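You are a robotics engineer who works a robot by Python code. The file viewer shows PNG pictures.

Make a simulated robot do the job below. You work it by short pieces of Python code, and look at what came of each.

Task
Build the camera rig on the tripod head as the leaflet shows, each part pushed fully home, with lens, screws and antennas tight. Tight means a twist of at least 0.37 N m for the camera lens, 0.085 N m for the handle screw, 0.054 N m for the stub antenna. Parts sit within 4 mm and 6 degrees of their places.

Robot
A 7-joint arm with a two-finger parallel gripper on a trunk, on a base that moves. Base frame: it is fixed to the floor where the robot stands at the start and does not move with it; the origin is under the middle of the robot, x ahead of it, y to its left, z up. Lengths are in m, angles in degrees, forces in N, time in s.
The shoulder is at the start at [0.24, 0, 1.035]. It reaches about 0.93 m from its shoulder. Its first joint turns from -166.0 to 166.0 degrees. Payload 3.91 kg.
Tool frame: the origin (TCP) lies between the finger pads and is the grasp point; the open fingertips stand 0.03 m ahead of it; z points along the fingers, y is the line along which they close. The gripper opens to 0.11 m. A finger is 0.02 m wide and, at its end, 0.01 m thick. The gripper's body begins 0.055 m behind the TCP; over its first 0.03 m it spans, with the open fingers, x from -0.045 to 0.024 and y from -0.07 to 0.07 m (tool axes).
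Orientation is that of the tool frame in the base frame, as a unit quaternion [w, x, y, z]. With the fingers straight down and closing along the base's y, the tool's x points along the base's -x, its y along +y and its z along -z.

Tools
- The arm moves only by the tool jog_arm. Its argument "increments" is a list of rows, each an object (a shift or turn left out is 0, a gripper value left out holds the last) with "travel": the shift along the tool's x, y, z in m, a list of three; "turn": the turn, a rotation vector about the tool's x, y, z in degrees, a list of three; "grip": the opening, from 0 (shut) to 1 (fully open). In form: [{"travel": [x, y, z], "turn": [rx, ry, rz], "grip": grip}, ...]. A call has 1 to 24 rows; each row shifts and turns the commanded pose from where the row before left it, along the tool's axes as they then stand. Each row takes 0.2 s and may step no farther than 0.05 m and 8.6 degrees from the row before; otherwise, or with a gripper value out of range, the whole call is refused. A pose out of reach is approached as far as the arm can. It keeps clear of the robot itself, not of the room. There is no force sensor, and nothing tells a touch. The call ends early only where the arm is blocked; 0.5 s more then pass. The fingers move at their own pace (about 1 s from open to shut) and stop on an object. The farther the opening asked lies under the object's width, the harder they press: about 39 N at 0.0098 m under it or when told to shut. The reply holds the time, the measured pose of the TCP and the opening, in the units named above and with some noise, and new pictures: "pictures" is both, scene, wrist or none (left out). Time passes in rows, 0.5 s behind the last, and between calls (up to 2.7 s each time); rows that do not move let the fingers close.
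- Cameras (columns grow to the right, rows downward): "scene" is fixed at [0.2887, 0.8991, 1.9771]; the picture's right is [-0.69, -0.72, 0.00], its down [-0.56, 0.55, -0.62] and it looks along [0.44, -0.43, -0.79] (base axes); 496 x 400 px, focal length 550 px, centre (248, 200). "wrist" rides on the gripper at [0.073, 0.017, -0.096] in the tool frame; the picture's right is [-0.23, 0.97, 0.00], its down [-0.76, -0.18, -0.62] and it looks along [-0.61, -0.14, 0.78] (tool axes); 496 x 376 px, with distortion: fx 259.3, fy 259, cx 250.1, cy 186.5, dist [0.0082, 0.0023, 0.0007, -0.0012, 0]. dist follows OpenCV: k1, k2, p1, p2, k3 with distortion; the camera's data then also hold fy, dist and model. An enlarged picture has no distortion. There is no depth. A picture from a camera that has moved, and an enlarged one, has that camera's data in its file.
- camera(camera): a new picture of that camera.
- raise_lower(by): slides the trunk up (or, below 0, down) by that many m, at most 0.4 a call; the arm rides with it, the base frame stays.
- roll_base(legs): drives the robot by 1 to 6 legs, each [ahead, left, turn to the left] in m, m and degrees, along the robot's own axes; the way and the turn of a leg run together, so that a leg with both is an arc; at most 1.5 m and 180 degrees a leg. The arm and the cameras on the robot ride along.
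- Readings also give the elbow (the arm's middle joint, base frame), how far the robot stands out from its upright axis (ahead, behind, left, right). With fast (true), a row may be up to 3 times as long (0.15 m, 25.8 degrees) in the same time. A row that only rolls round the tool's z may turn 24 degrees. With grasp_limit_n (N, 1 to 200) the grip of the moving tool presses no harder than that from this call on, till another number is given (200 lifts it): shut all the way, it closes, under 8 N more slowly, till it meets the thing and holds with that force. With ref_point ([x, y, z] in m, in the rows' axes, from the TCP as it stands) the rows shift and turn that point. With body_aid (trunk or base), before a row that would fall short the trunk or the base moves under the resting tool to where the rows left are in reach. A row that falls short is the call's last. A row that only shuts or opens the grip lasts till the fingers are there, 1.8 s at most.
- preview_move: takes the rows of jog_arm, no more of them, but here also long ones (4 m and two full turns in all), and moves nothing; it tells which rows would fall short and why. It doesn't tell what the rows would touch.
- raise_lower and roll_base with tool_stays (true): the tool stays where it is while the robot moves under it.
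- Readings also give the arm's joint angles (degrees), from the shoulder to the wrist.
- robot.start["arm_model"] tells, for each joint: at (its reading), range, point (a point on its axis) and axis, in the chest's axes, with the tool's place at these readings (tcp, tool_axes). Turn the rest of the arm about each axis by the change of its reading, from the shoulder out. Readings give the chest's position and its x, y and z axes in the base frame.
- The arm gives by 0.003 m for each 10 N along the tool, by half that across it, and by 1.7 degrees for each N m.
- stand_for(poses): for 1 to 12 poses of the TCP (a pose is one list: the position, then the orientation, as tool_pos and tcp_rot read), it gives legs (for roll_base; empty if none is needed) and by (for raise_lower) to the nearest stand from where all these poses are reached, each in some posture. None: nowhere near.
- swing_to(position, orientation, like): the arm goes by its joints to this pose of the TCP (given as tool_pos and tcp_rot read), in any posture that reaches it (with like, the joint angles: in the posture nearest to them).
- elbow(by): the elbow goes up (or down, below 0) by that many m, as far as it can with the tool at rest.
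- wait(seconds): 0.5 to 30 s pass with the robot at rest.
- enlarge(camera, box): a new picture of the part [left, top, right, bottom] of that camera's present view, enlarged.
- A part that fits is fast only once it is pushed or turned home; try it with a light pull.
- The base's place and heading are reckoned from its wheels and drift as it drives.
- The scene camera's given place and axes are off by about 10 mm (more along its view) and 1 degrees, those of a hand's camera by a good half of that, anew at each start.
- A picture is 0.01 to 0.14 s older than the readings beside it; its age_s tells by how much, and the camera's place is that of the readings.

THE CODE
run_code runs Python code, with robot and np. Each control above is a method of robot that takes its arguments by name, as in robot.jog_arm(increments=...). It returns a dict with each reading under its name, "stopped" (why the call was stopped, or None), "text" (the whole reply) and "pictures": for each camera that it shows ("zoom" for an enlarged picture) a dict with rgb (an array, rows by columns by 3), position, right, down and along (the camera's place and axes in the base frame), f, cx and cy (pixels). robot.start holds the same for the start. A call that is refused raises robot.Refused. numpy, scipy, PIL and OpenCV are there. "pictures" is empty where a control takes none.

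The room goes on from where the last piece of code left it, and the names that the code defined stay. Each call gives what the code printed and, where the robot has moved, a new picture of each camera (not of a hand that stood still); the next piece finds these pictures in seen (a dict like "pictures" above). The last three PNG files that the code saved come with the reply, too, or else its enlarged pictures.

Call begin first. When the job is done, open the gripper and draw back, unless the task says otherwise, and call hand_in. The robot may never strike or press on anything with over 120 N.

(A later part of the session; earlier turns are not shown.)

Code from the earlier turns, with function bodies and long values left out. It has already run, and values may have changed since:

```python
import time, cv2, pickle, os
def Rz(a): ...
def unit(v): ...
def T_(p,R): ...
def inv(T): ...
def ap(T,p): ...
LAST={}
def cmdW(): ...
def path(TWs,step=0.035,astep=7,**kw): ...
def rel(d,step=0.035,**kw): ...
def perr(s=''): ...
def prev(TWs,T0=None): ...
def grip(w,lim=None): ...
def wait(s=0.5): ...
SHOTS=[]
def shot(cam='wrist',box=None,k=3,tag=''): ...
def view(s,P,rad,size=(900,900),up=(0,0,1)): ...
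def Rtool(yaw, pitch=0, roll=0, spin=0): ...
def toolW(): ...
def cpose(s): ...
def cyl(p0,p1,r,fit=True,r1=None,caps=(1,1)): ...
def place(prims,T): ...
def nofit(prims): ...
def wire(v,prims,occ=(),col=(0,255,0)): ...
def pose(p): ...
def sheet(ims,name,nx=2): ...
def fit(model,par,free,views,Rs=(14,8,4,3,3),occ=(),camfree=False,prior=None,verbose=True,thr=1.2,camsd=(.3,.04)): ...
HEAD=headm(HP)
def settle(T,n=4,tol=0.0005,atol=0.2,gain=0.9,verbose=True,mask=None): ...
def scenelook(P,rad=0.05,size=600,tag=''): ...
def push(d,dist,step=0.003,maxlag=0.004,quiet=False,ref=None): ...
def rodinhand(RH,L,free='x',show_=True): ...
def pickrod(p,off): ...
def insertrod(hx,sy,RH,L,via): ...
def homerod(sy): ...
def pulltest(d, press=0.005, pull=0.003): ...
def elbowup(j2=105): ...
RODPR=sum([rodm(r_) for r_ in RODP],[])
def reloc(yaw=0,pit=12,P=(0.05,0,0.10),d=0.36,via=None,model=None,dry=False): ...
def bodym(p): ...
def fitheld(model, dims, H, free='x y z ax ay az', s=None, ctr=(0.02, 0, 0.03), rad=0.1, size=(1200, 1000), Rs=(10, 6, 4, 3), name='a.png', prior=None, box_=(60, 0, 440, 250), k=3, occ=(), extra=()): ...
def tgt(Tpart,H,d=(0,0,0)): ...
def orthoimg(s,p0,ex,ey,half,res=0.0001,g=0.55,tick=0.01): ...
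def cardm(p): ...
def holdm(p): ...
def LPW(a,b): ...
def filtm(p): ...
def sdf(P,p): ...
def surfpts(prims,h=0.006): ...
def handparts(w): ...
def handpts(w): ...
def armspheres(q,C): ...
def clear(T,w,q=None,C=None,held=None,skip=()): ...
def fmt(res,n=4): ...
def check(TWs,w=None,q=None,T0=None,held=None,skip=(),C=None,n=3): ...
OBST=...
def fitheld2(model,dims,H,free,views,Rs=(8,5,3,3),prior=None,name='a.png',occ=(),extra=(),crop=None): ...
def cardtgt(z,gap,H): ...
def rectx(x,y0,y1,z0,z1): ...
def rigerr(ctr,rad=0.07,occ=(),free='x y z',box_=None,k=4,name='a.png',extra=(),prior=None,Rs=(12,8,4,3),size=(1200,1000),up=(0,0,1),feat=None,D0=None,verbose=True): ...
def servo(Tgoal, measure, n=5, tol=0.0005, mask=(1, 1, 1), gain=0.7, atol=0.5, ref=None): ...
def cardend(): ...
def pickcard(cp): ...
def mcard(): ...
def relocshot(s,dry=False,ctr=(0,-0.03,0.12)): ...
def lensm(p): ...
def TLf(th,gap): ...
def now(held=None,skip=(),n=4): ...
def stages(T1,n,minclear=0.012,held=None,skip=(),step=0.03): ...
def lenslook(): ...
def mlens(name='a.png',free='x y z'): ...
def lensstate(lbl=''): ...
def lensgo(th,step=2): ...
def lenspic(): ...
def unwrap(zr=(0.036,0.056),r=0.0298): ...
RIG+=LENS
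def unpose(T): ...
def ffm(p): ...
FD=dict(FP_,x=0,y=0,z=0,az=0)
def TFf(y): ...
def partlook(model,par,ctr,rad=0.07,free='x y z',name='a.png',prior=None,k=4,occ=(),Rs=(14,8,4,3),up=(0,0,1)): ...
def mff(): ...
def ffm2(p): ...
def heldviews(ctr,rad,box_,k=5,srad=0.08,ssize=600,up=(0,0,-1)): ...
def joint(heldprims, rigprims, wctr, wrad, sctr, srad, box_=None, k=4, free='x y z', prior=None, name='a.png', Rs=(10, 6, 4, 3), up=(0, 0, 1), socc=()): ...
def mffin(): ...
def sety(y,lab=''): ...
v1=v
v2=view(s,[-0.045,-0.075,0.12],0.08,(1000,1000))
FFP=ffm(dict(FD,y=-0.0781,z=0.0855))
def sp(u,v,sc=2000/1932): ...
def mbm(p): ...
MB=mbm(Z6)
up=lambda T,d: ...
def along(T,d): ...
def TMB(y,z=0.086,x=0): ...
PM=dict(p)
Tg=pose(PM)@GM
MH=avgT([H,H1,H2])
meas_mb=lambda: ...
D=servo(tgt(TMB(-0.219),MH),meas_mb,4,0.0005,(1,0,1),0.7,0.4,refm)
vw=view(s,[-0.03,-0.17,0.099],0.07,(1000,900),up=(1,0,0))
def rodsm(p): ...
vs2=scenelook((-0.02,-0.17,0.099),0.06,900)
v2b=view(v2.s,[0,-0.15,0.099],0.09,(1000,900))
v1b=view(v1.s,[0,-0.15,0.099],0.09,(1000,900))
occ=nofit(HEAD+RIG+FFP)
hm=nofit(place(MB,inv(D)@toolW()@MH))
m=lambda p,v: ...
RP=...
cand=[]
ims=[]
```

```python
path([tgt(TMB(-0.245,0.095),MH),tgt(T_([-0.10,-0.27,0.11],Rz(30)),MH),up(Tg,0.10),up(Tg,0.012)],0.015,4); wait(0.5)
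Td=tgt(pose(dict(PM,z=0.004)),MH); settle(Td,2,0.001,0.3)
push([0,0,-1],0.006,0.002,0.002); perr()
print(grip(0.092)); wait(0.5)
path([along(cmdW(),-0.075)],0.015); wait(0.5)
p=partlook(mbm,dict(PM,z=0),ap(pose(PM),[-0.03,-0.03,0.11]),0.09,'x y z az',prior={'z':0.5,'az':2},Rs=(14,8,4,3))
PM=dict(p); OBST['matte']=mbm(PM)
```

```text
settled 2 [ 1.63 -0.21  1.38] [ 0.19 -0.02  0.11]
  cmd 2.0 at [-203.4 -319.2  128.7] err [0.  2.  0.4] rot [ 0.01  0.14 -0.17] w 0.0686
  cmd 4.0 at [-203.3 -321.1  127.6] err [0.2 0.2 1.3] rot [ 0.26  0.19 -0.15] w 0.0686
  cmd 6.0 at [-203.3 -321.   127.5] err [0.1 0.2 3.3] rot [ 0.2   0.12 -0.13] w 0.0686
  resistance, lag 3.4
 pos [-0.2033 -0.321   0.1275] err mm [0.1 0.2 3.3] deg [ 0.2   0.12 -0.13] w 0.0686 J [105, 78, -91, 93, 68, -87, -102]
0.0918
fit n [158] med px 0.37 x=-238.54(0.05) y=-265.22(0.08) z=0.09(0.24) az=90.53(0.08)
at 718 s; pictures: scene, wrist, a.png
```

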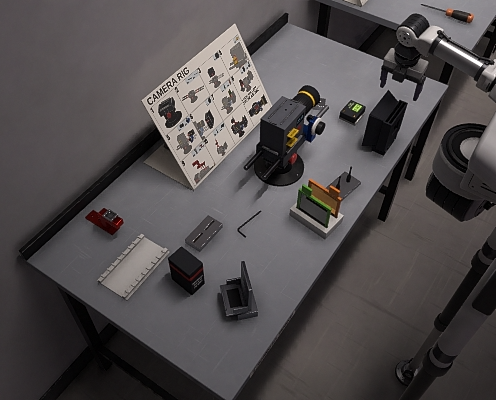

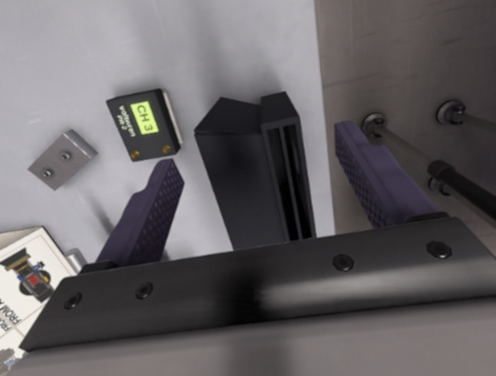

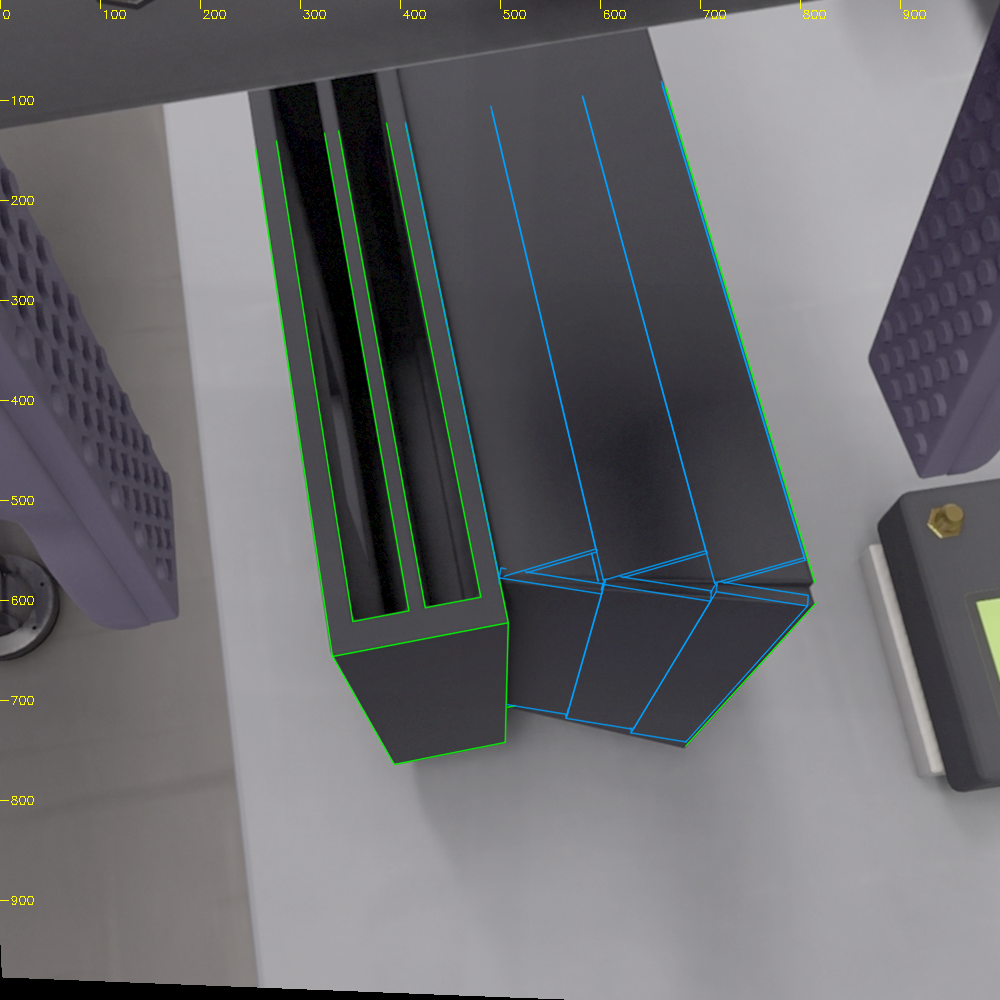

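```python
Rr=Rtool(90,15)
Tr0=T_([-0.0316,-0.197,0.0955],Rr)@T_([0,0,-0.02],np.eye(3))
seq=[T_([-0.15,-0.29,0.25],Rtool(90,0)),along(Tr0,-0.07)]
print(prev(seq+[Tr0])); check(seq+[Tr0],0.034,n=4)
Tr1=T_([0.0284,-0.197,0.0955],Rr)@T_([0,0,-0.02],np.eye(3)); print(prev(seq+[along(Tr1,-0.07),Tr1])); check([along(Tr1,-0.07),Tr1],0.034,q=check.q,T0=along(Tr0,-0.07),n=4)
path([up(cmdW(),0.04),seq[0]]); grip(0.034); path(seq[1:]); wait(0.8); perr()
def rodlook(name='a.png'):
    global RP
    s=shot('wrist',box=[120,20,420,250],k=4); vw=view(s,[0,-0.17,0.099],0.075,(1000,900),up=(0,1,0)); vs=scenelook((-0.02,-0.16,0.099),0.07,900)
    hand=nofit(place([q for n in handparts(LAST['gripper_width']).values() for q in n],toolW()))
    m=lambda p,v: rodsm(p)+HEAD+RIG+nofit(FFP)+(hand if v is vs else [])
    RP=fit(m,RP,'ex0 ey0 ez0 ex1 ey1 ez1',[vw,vs],Rs=(16,10,6,4,3),camfree=True,camsd=(0.7,0.05),prior={k:3 for k in RP})
    print(fit.dc[0].round(2)); sheet([v.draw(0.6,wire(v,m(RP,v))) for v in (vw,vs)],name)
rodlook()
```

```text
every row is in reach
  -> [-0.15 -0.29  0.25] [95, 86, -79, 85, 85, -101, -101] margin 14 | fingers-matte 29; arm-matte 150; arm-lens 216; arm-ff 247
  -> [-0.032 -0.22   0.182] [76, 80, -79, 66, 91, -99, -100] margin 15 | fingers-rods 47; fingers-lens 51; fingers-matte 56; body-lens 70
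  -> [-0.032 -0.202  0.115] [77, 74, -82, 68, 87, -93, -100] margin 18 | fingers-rods 8; body-lens 22; fingers-lens 43; arm-lens 52
every row is in reach
  -> [ 0.028 -0.22   0.182] [64, 82, -78, 47, 91, -97, -106] margin 17 | fingers-rods 45; fingers-lens 51; body-lens 70; arm-lens 105
  -> [ 0.028 -0.202  0.115] [64, 77, -81, 50, 88, -92, -105] margin 19 | fingers-rods 8; body-lens 22; fingers-lens 43; arm-lens 52
 pos [-0.0323 -0.2202  0.1827] err mm [-0.7  0.1  0.3] deg [-0.12  0.   -0.04] w 0.0343 J [76, 78, -76, 66, 88, -100, -100]
fit n [126, 394] med px 0.96 ex0=-1.51(0.11) ey0=0.15(0.20) ez0=-3.64(0.21) ex1=-1.21(0.44) ey1=0.80(0.71) ez1=-3.74(0.90)
[ 0.31 -0.62 -0.25  0.    0.    0.03]
at 723 s; pictures: scene, wrist, a.png
```

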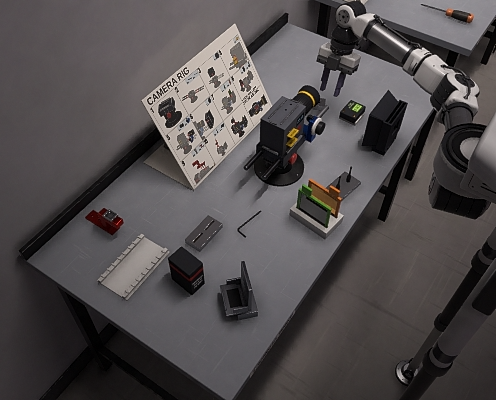

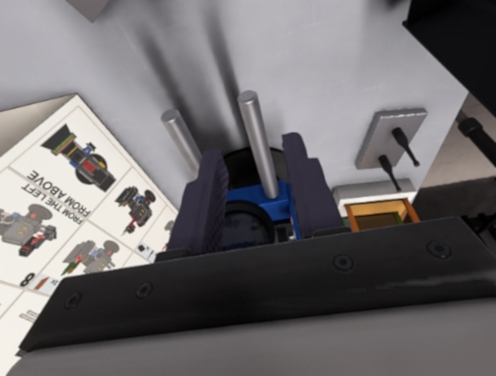

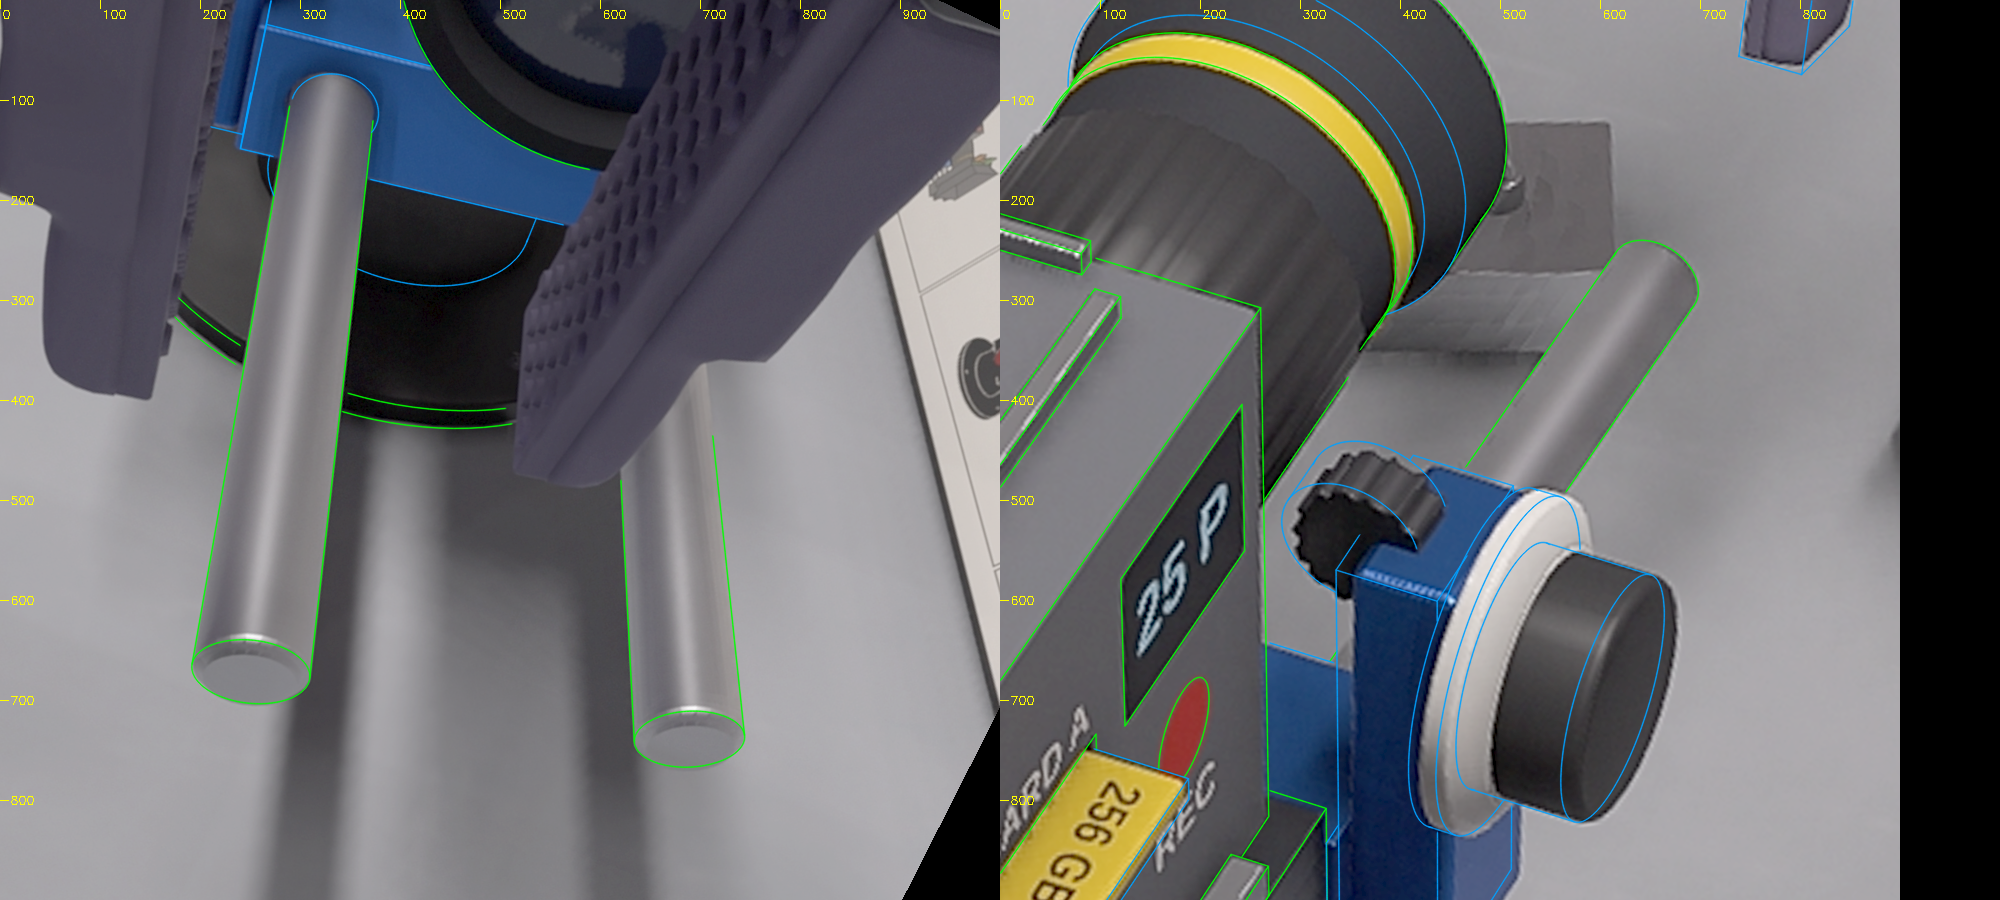

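```python
vo=view(SHOTS[106],(-0.02,-0.16,0.099),0.07,(900,900))
q=fit(lambda p: rodsm(p)+nofit(HEAD+RIG),{k:0. for k in RP},'ex0 ey0',[vo],Rs=(6,4,3))
path([Tr0],0.015); wait(0.5); settle(Tr0,2,0.0007,0.4)
print(grip(0.018)); print(grip(0.0,200)); wait(0.5); perr('held')
M0=toolW()
# lift level
for d in ([0.0007,0,0.0016],[0.0007,0,0.0016]):
    rel(d,0.002); wait(0.5); perr('lift')
push([0,1,0],0.006,0.002,0.0045)
vs=scenelook((-0.02,-0.16,0.099),0.07,900)
```

```text
fit n [46] med px 0.29 ex0=0.26(0.09) ey0=-0.10(0.13)
settled 1 [ 0.08 -0.37  0.51] [ 0.13 -0.04  0.07]
0.0183
0.0136
held pos [-0.0304 -0.2011  0.1163] err mm [-0.2  0.4  1.6] deg [-0.22 -0.09 -0.13] w 0.0136 J [76, 72, -78, 68, 83, -96, -99]
lift pos [-0.0302 -0.201   0.1162] err mm [-0.7  0.5 -0.1] deg [-0.22 -0.08 -0.09] w 0.0136 J [76, 72, -78, 68, 83, -96, -99]
lift pos [-0.0306 -0.201   0.1168] err mm [-1.8  0.5 -1.1] deg [-0.21  0.06 -0.1 ] w 0.0136 J [76, 72, -78, 68, 83, -96, -99]
  cmd 2.0 at [ -30.4 -201.5  117.8] err [-1.6 -2.1 -0. ] rot [-0.27  0.07 -0.13] w 0.0136
  cmd 4.0 at [ -30.4 -201.4  117.9] err [-1.6 -3.9 -0. ] rot [-0.3   0.07 -0.12] w 0.0136
  cmd 6.0 at [ -30.6 -201.4  117.4] err [-1.8 -6.  -0.5] rot [-0.4   0.06 -0.18] w 0.0136
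  resistance, lag 6.4
at 731 s; pictures: scene, wrist, 2409_zoom.png
```

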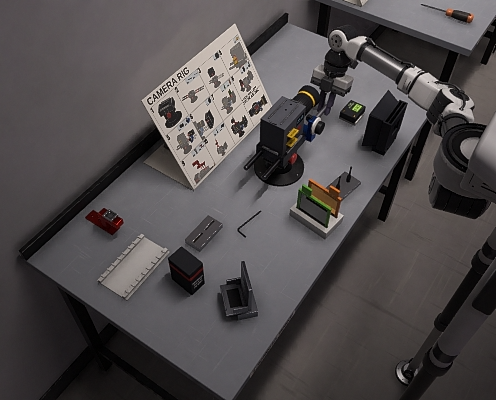

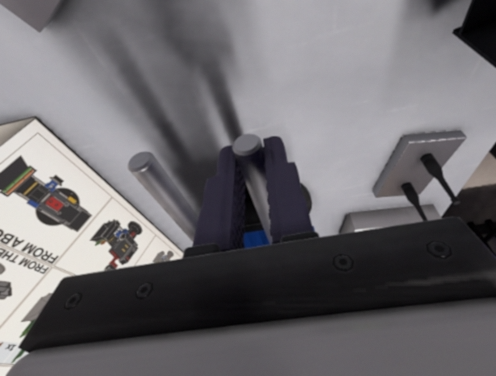

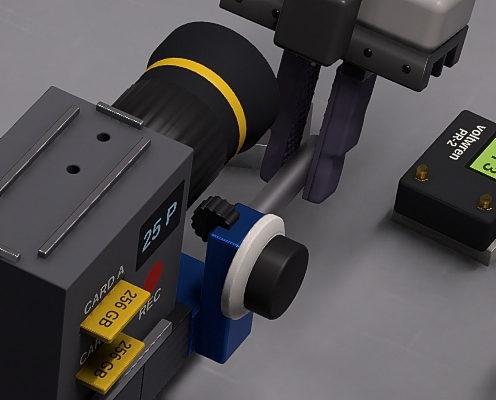

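```python
def rodlook2(name='a.png'):
    global RP
    s=shot('wrist',box=[100,60,380,250],k=4); vw=view(s,[0,-0.2,0.099],0.05,(1000,900),up=(0,1,0)); vs=scenelook((-0.02,-0.16,0.099),0.07,900)
    hand=nofit(place([q for n in handparts(LAST['gripper_width']).values() for q in n],toolW()))
    m=lambda p,v: rodsm(p)+HEAD+RIG+nofit(FFP)+(hand if v is vs else [])
    RP=fit(m,RP,'ex0 ez0 ex1 ez1',[vw,vs],Rs=(24,16,10,6,4,3),camfree=True,camsd=(0.3,0.04),prior={k:3 for k in RP})
    print(fit.dc[0].round(2)); sheet([v.draw(0.6,wire(v,m(RP,v))) for v in (vw,vs)],name)
RP.update(ez0=-0.001,ex0=-0.0005,ez1=-0.002,ey0=0,ey1=0)
rodlook2('a.png')
pulltest([0,1,0],0.005,0.0025); perr()
print(grip(0.034)); wait(1.0); perr()
rodlook2('b.png')
```

```text
fit n [103, 373] med px 0.96 ex0=-0.44(0.20) ez0=0.22(0.21) ex1=-1.68(0.26) ez1=-3.95(0.23)
[ 0.02 -0.14 -0.15  0.   -0.    0.  ]
pulltest: pressed -0.1 pulled 0.3 pressed 0.3 rest 0.5
 pos [-0.0305 -0.2009  0.1177] err mm [-1.7  0.5 -0.2] deg [-0.27  0.2   0.01] w 0.0136 J [76, 72, -78, 68, 83, -96, -99]
0.0337
 pos [-0.0297 -0.2024  0.118 ] err mm [-0.9 -1.   0.1] deg [ 0.02 -0.18 -0.05] w 0.0337 J [76, 72, -78, 68, 83, -96, -100]
fit n [106, 415] med px 0.95 ex0=0.12(0.09) ez0=0.09(0.13) ex1=-1.33(0.18) ez1=-3.85(0.16)
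[ 0.67 -0.35  0.27 -0.   -0.   -0.01]
at 735 s; pictures: scene, wrist, a.png, b.png
```

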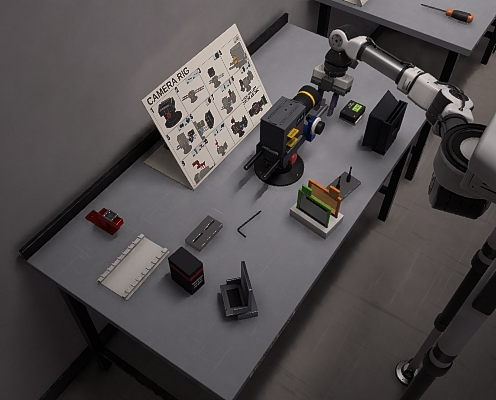

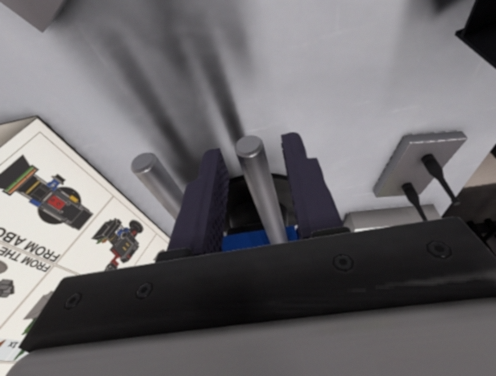

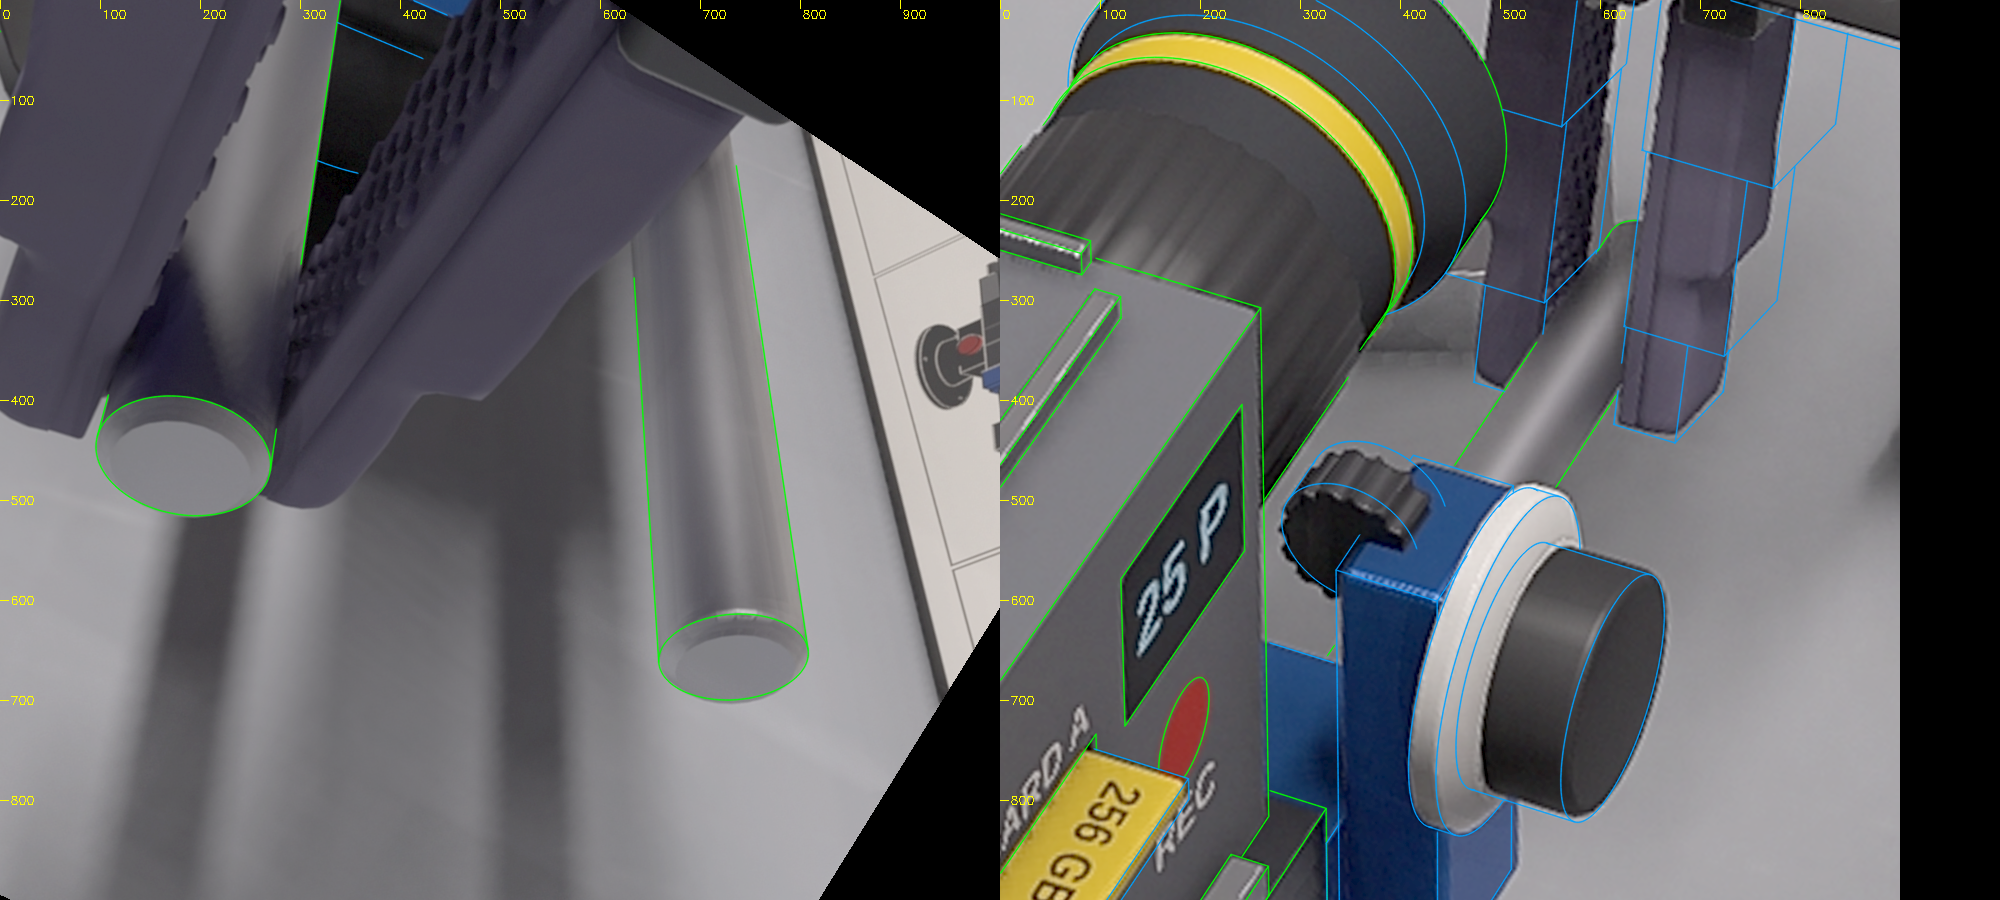

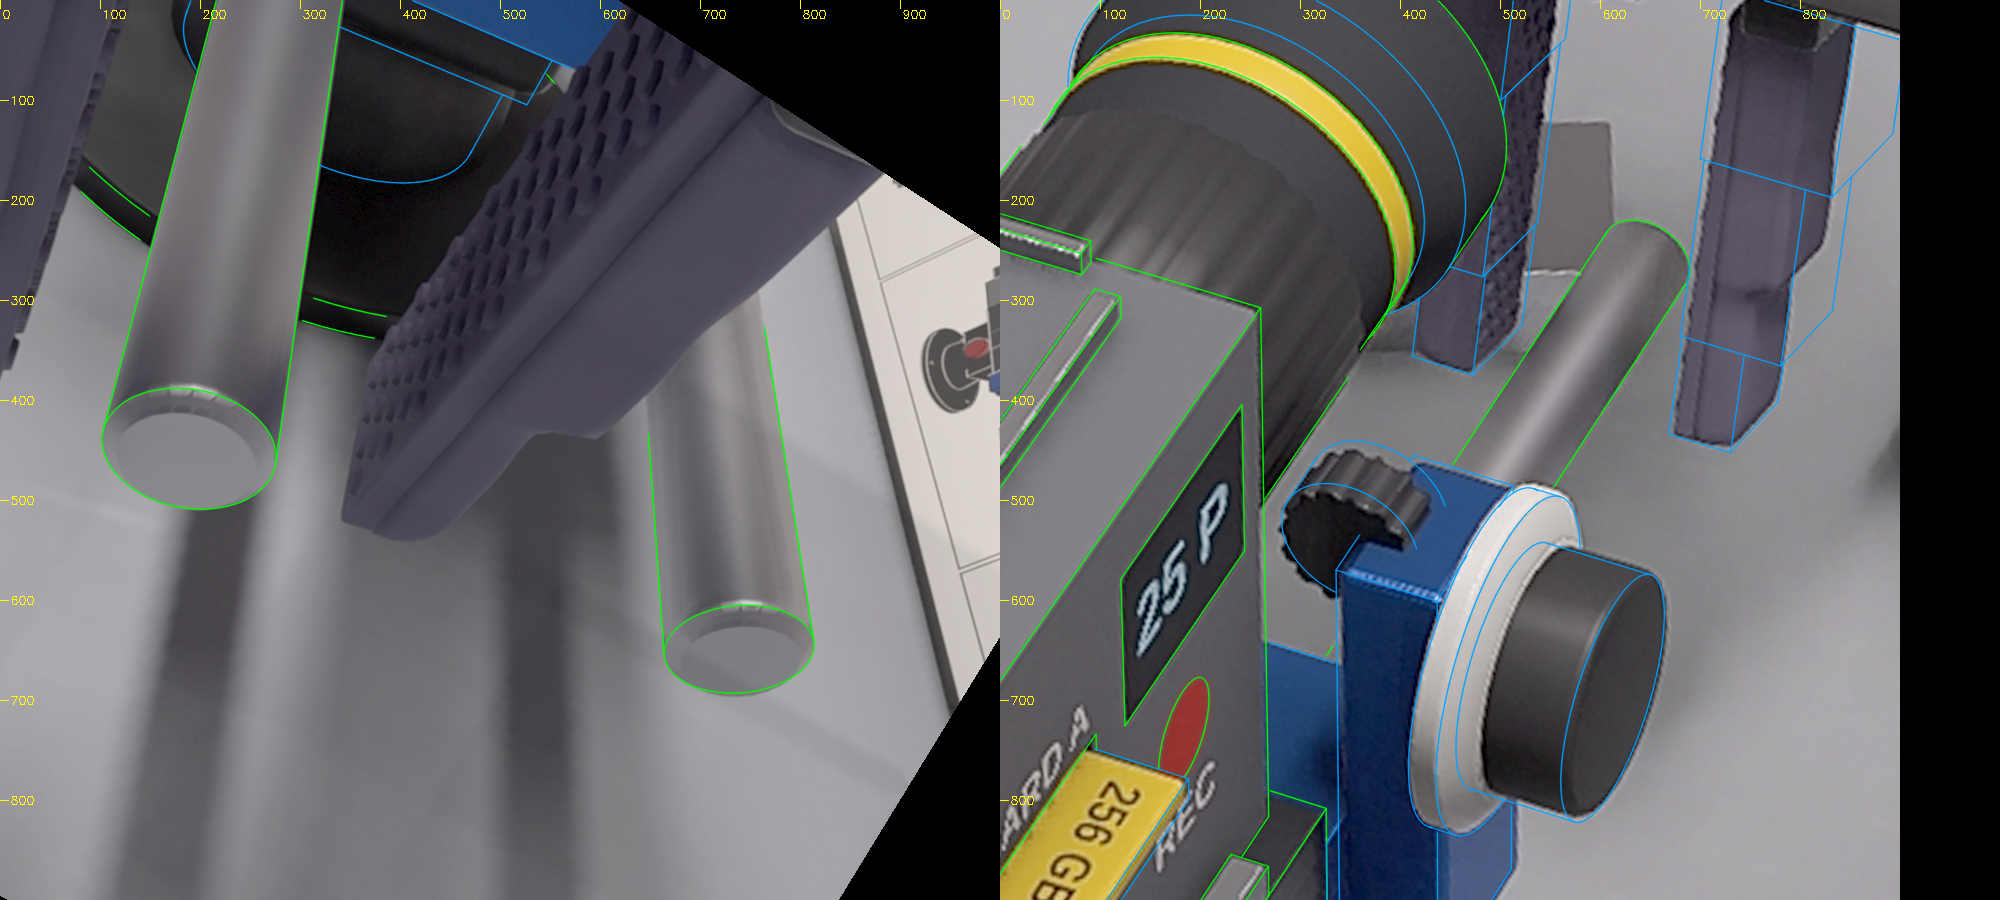

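```python
path([along(cmdW(),-0.05),along(Tr1,-0.05)],0.02); path([Tr1],0.015); wait(0.5); settle(Tr1,2,0.0007,0.4)
print(grip(0.018)); print(grip(0.0,200)); wait(0.5); perr('held')
rel([0.0012,0,0.003],0.002); wait(0.5); perr('lift')
push([0,1,0],0.006,0.002,0.0045)
pulltest([0,1,0],0.005,0.002); perr()
print(grip(0.034)); wait(1.0); perr()
path([along(cmdW(),-0.05),along(Tr0,-0.07)],0.02); wait(0.8)
RP.update(ez1=-0.001,ex1=-0.0005)
rodlook()
```

```text
settled 2 [0.57 0.19 0.33] [-0.08  0.19 -0.02]
0.0176
0.0138
held pos [ 0.0283 -0.2016  0.1152] err mm [-0.4  0.1  2.3] deg [-0.01 -0.31  0.03] w 0.0137 J [64, 74, -73, 52, 82, -96, -104]
lift pos [ 0.0292 -0.2021  0.1172] err mm [-0.7 -0.4  1.3] deg [-0.18 -0.29  0.07] w 0.0137 J [64, 74, -73, 52, 82, -96, -104]
  cmd 2.0 at [  29.2 -202.1  117.5] err [-0.8 -2.5  1.5] rot [-0.15 -0.34 -0.05] w 0.0137
  cmd 4.0 at [  29.  -202.1  117.3] err [-0.9 -4.4  1.4] rot [-0.16 -0.34 -0.06] w 0.0137
  cmd 6.0 at [  28.8 -202.3  117.6] err [-1.2 -6.6  1.7] rot [-0.23 -0.39 -0.11] w 0.0137
  resistance, lag 6.2
pulltest: pressed 0.2 pulled 0.4 pressed 0.0 rest 0.0
 pos [ 0.0291 -0.2022  0.1172] err mm [-0.8  0.   1.3] deg [-0.05 -0.33 -0.01] w 0.0137 J [64, 74, -73, 51, 82, -97, -104]
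0.0336
 pos [ 0.0293 -0.2048  0.1159] err mm [-0.6 -2.5 -0.1] deg [ 0.18 -0.07 -0.12] w 0.0336 J [63, 74, -73, 50, 82, -97, -105]
fit n [131, 394] med px 0.97 ex0=0.04(0.12) ey0=0.39(0.20) ez0=0.47(0.21) ex1=0.28(0.48) ey1=0.62(0.75) ez1=0.34(0.92)
[ 0.15  0.02 -0.04 -0.01  0.   -0.01]
at 752 s; pictures: scene, wrist, a.png
```

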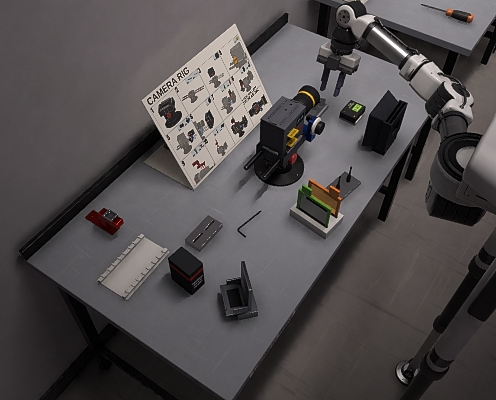

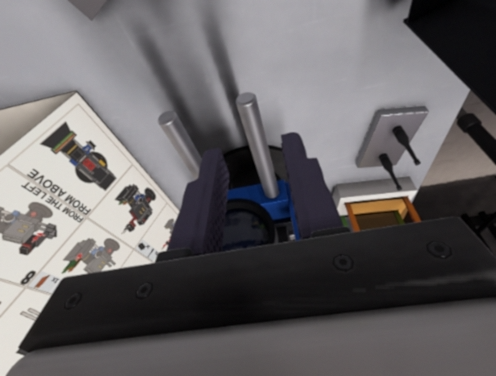

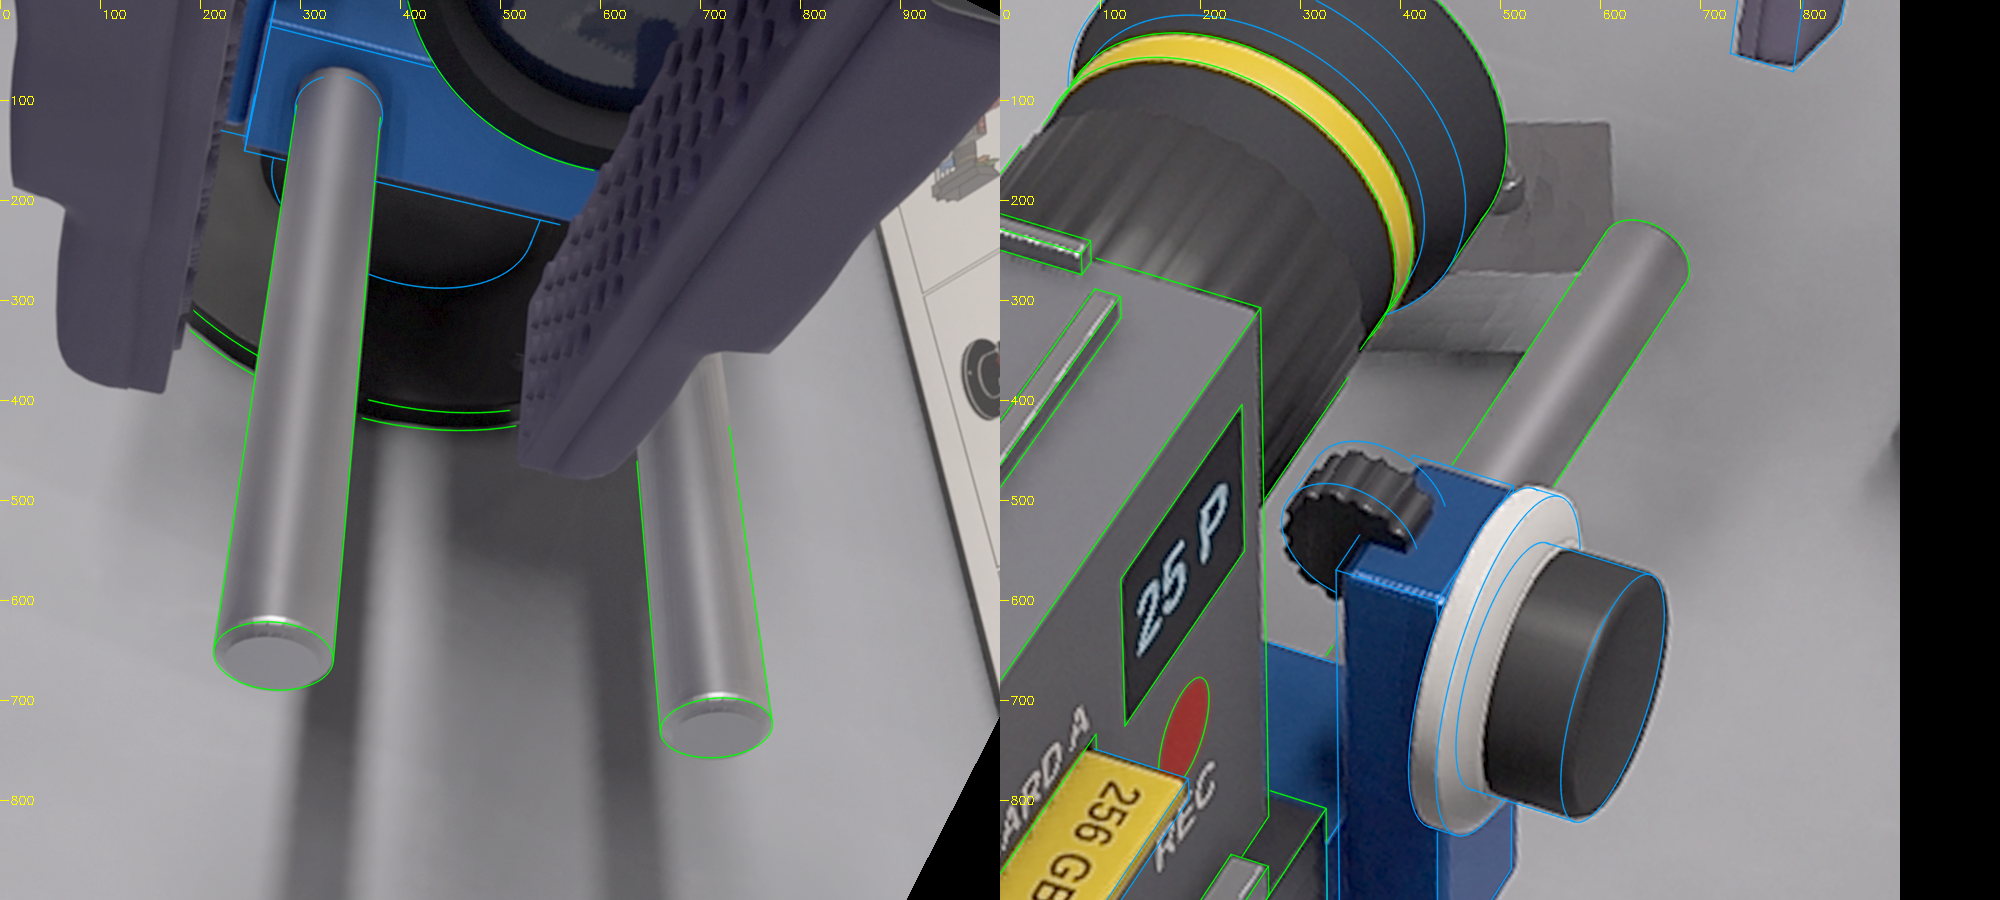

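```python
sc=[s for s in SHOTS[-14:] if s['cam']=='scene']; print([s['id'] for s in sc])
vv=[view(s,(-0.055,-0.078,0.13),0.05,(660,660)) for s in sc[-5:]]
for v_ in vv:
    p=fit(lambda p: ffm2(p)+nofit(HEAD+RIG+RODPR),dict(x=0,y=-0.078,z=0.086,ax=0,ay=0,az=0),'ay y',[v_],Rs=(12,8,4,3))
ims=[v_.draw(0.6,ticks=False) for v_ in vv[-3:]]
df=lambda a,b: np.clip(128+3*(a.img.astype(int)-b.img.astype(int)),0,255).astype(np.uint8)
sheet(ims+[df(vv[-3],vv[-2]),df(vv[-2],vv[-1]),df(vv[0],vv[-1])],'a.png',3)
```

```text
[133, 134, 136, 139, 140, 142, 144, 146]
fit n [132] med px 0.61 ay=-1.13(0.04) y=-79.30(0.06)
fit n [134] med px 0.62 ay=0.04(0.04) y=-78.35(0.06)
fit n [135] med px 0.64 ay=0.04(0.04) y=-78.35(0.06)
fit n [135] med px 0.63 ay=0.04(0.04) y=-78.37(0.06)
fit n [132] med px 0.60 ay=-0.26(0.03) y=-78.38(0.06)
at 752 s; pictures: a.png
```

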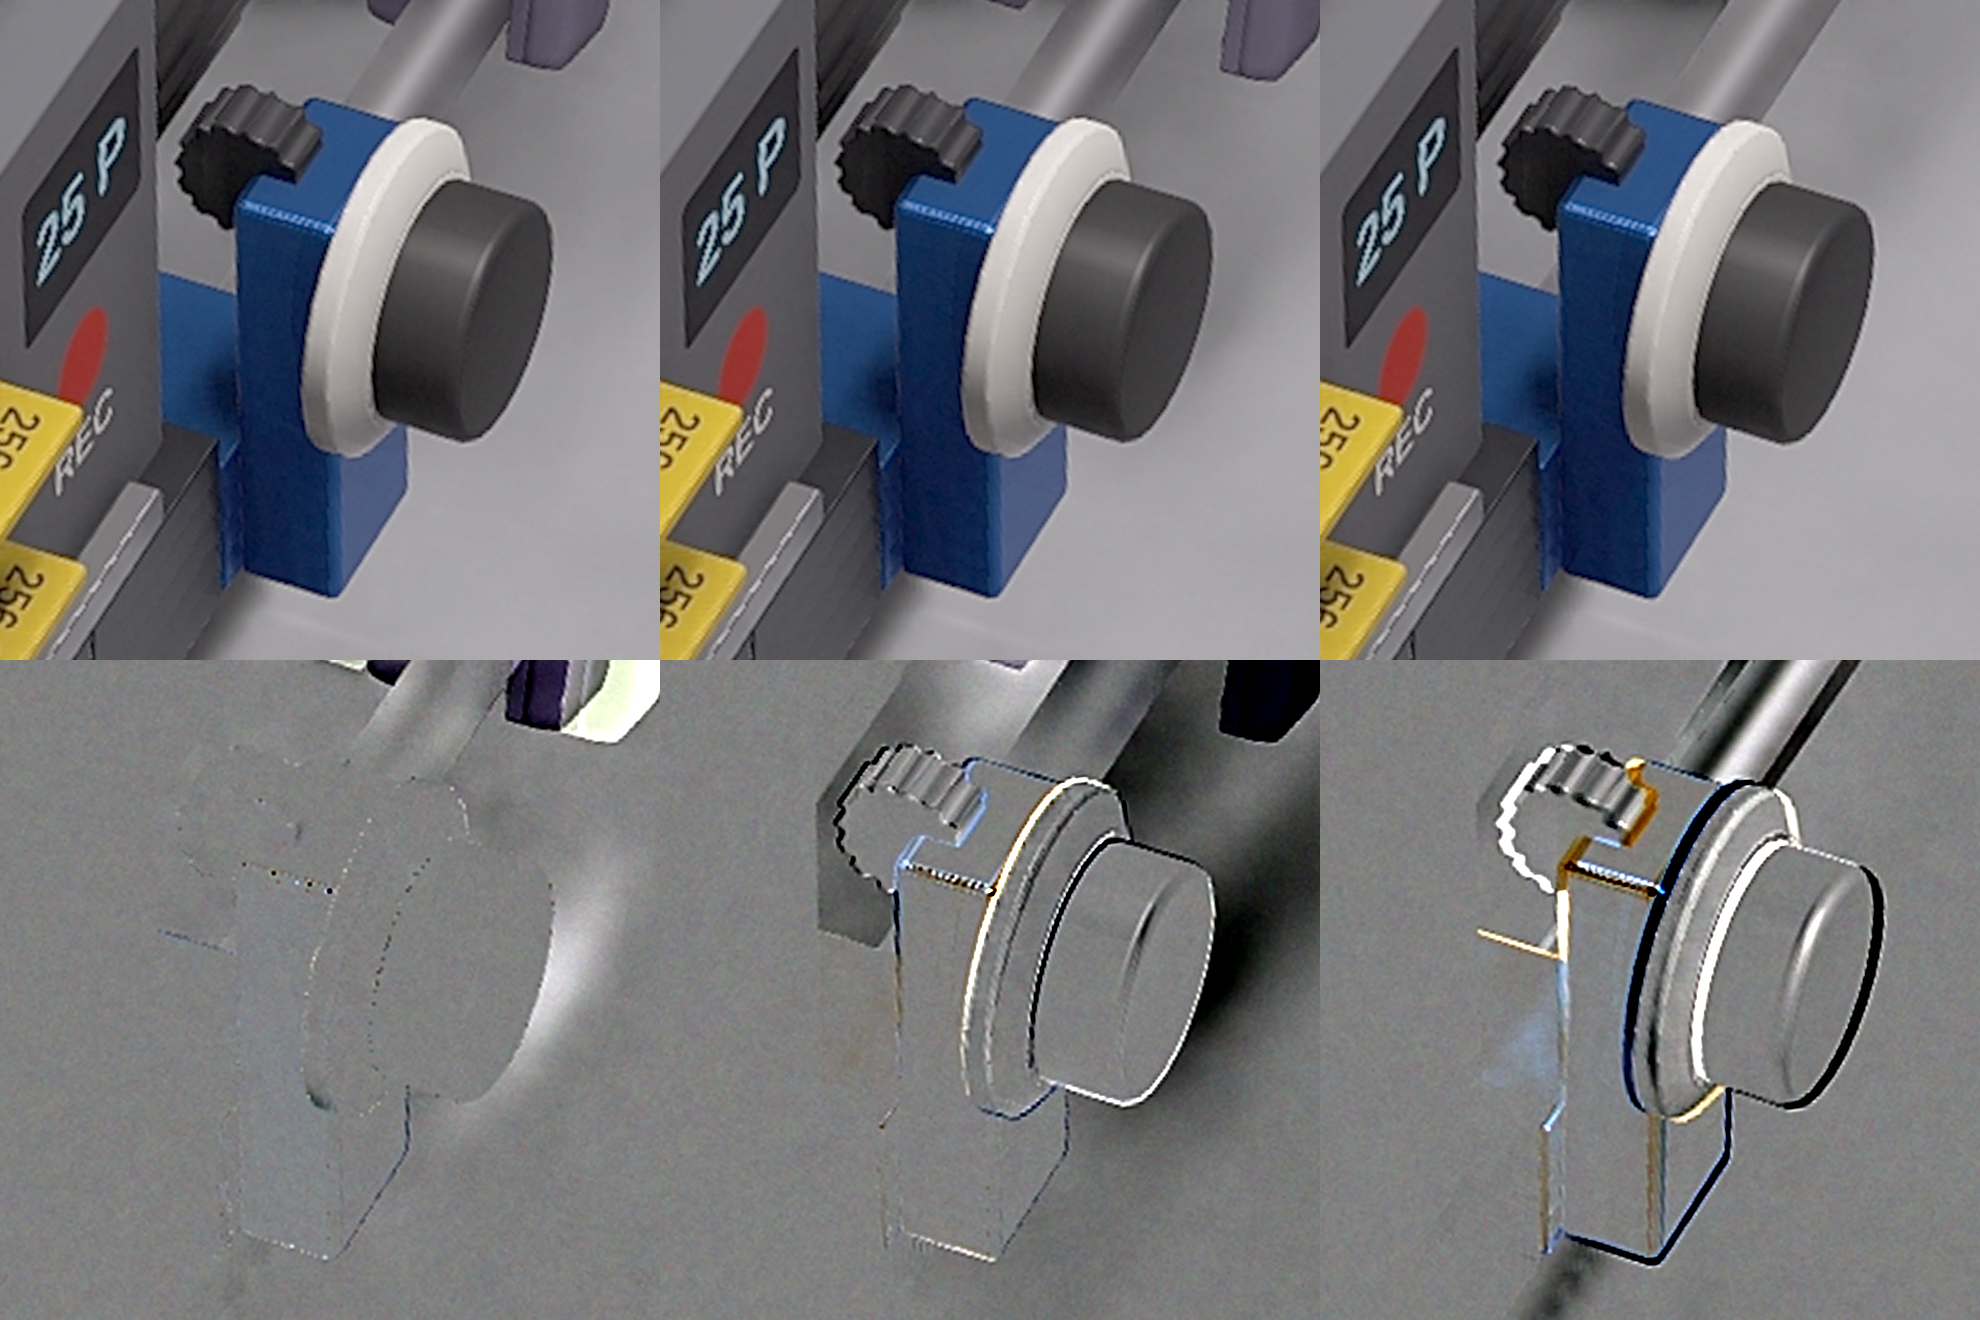

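```python
FFP=ffm(dict(FD,y=-0.078,z=0.086))
for i,q in enumerate(FFP): print(i,q['k'],*( [ap(q['T'],q['lo']).round(4),ap(q['T'],q['hi']).round(4)] if q['k']=='box' else [q['T'][:3,3].round(4),q['T'][:3,2].round(2),q.get('L'),q.get('r')]))
OBST['ff']=FFP
elbowup(100)
fp=handpts(0.0)['fingers']
res=[]
oldff=OBST['ff']; OBST['ff']=[q for i,q in enumerate(FFP) if i!=1]
for yaw in (0,30,60,90):
  for pit in (0,15,30,45):
    for rl in (-30,-15,0,15,30,45):
        R=Rtool(yaw,pit,rl); P=fp@R.T; 
        tip=P[fp[:,2]>0.025]; j=np.argmax(tip[:,1]); c=tip[tip[:,1]>tip[j,1]-0.0015].mean(0); c[1]=tip[j,1]
        if P[:,1].max()>tip[j,1]+0.0005: continue
        for cx in (-0.053,-0.057):
            T=T_(np.array([cx,-0.0915,0.100])-c,R); r=clear(T,0.0); res.append((r[0][0],yaw,pit,rl,cx,fmt(r,4),T))
OBST['ff']=oldff
res.sort(key=lambda a:-a[0])
for r in res[:12]: print(r[1:6])
```

```text
0 box [-0.0448 -0.0958  0.086 ] [ 0.0448 -0.0602  0.113 ]
1 box [-0.0609 -0.0915  0.086 ] [-0.0448 -0.0645  0.1645]
2 circ [-0.03   -0.0958  0.099 ] [0. 1. 0.] None 0.007800279600218165
3 circ [-0.03   -0.0602  0.099 ] [0. 1. 0.] None 0.007800279600218165
4 circ [ 0.03   -0.0958  0.099 ] [0. 1. 0.] None 0.007800279600218165
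5 circ [ 0.03   -0.0602  0.099 ] [0. 1. 0.] None 0.007800279600218165
6 cyl [-0.0619 -0.078   0.142 ] [-1.  0.  0.] 0.004356040107312879 0.025940607946592215
7 cyl [-0.0663 -0.078   0.142 ] [-1.  0.  0.] 0.016643216511560352 0.018869389868752175
8 cyl [-0.0432 -0.083   0.162 ] [0. 1. 0.] 0.01 0.011
J [74.1, 103.6, -113.0, 66.4, 127.5, -79.1, -106.7] elbow [-0.3685 -0.1614  0.4585]
(30, 45, 0, -0.057, 'cam-matte 4; fingers-ff 6; fingers-rods 7; body-ff 30')
(30, 45, 0, -0.053, 'fingers-rods 4; fingers-ff 4; cam-matte 4; body-ff 27')
(90, 45, -30, -0.057, 'fingers-ff 2; fingers-rods 3; body-matte 10; body-lens 11')
(0, 15, 45, -0.057, 'fingers-ff 1; body-lens 3; fingers-rods 7; body-rods 9')
(0, 15, 30, -0.057, 'fingers-ff 1; body-lens 4; fingers-rods 8; fingers-lens 28')
(0, 45, 30, -0.057, 'fingers-ff 0; fingers-rods 5; body-matte 14; cam-matte 22')
(60, 45, 0, -0.057, 'cam-matte 0; fingers-rods 1; fingers-ff 3; body-lens 10')
(30, 30, 15, -0.053, 'cam-matte 0; fingers-ff 1; fingers-rods 4; body-lens 8')
(0, 0, 45, -0.057, 'body-lens 0; fingers-ff 2; body-rods 3; fingers-rods 9')
(90, 30, -30, -0.057, 'fingers-ff 0; fingers-rods 3; cam-matte 4; body-lens 10')
(0, 30, 30, -0.057, 'fingers-ff -0; fingers-rods 6; body-lens 25; cam-matte 30')
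(0, 45, 30, -0.053, 'fingers-ff -0; fingers-rods 1; body-matte 15; cam-matte 22')
at 754 s; pictures: scene, wrist
```

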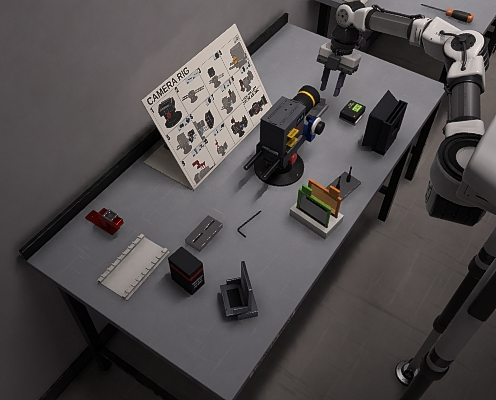

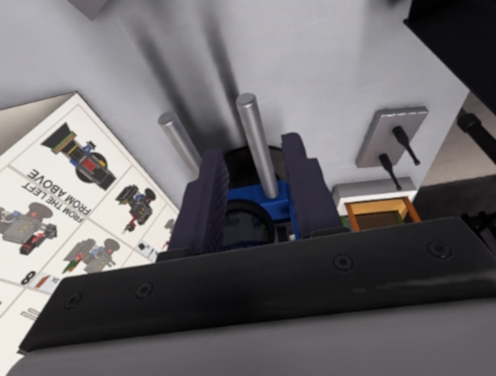

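```python
res=[]
OBST['ff']=[FFP[0]]; OBST['ffw']=FFP[6:]
for yaw in (0,10,20,30):
  for pit in (25,32,40,48):
    for rl in (5,12,20,28,36):
        R=Rtool(yaw,pit,rl); P=fp@R.T; 
        tip=P[fp[:,2]>0.025]; j=np.argmax(tip[:,1]); c=tip[tip[:,1]>tip[j,1]-0.0015].mean(0); c[1]=tip[j,1]
        if P[:,1].max()>tip[j,1]+0.0005: continue
        for cx,cz in ((-0.056,0.097),):
            T=T_(np.array([cx,-0.0915,cz])-c,R); r=clear(T,0.0); sc_=min(d/(1 if a=='fingers' else 3) for d,a,b in r); res.append((sc_,yaw,pit,rl,cx,fmt(r,5),T))
OBST['ff']=FFP; OBST.pop('ffw')
res.sort(key=lambda a:-a[0])
for r in res[:8]: print(r[1:6])
Tp=res[0][6]; Tp0=T_([0,-0.012,0],np.eye(3))@Tp
seq=[T_([-0.10,-0.20,0.24],Rtool(40,20,0)),along(Tp0,-0.06),Tp0,Tp]
print(prev(seq)); check(seq,0.0,n=4)
```

```text
(20, 48, 5, -0.056, 'fingers-ff 7; fingers-ffw 8; fingers-rods 9; cam-matte 21; body-matte 24')
(10, 48, 20, -0.056, 'fingers-ffw 5; fingers-ff 5; fingers-rods 6; body-matte 14; cam-matte 15')
(10, 48, 12, -0.056, 'fingers-ffw 4; fingers-ff 6; fingers-rods 8; body-matte 20; body-ffw 29')
(10, 40, 20, -0.056, 'fingers-ffw 4; fingers-ff 6; fingers-rods 8; cam-matte 16; body-ffw 29')
(10, 32, 28, -0.056, 'fingers-ffw 4; fingers-ff 5; cam-matte 8; fingers-rods 9; body-lens 20')
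(10, 25, 28, -0.056, 'fingers-ffw 3; fingers-ff 5; fingers-rods 10; body-lens 10; cam-matte 13')
(0, 48, 28, -0.056, 'fingers-ffw 2; fingers-ff 3; fingers-rods 5; body-matte 9; cam-matte 26')
(20, 32, 12, -0.056, 'fingers-ffw 2; fingers-ff 7; fingers-rods 9; cam-matte 19; body-lens 23')
every row is in reach
  -> [-0.1  -0.2   0.24] [94, 119, -112, 95, 137, -57, -59] margin 5 | fingers-lens 47; fingers-rods 51; body-lens 75; arm-lens 113
  -> [-0.116 -0.146  0.149] [109, 100, -113, 111, 138, -27, -57] margin 8 | cam-matte 4; body-matte 22; fingers-ff 29; fingers-matte 35
  -> [-0.076 -0.125  0.109] [101, 98, -118, 108, 136, -21, -55] margin 24 | cam-matte 4; fingers-rods 9; fingers-ff 12; arm-matte 14
  -> [-0.076 -0.113  0.109] [100, 99, -119, 110, 136, -19, -54] margin 25 | fingers-ff -0; fingers-rods 9; cam-matte 21; arm-matte 22
at 754 s; pictures: scene, wrist
```

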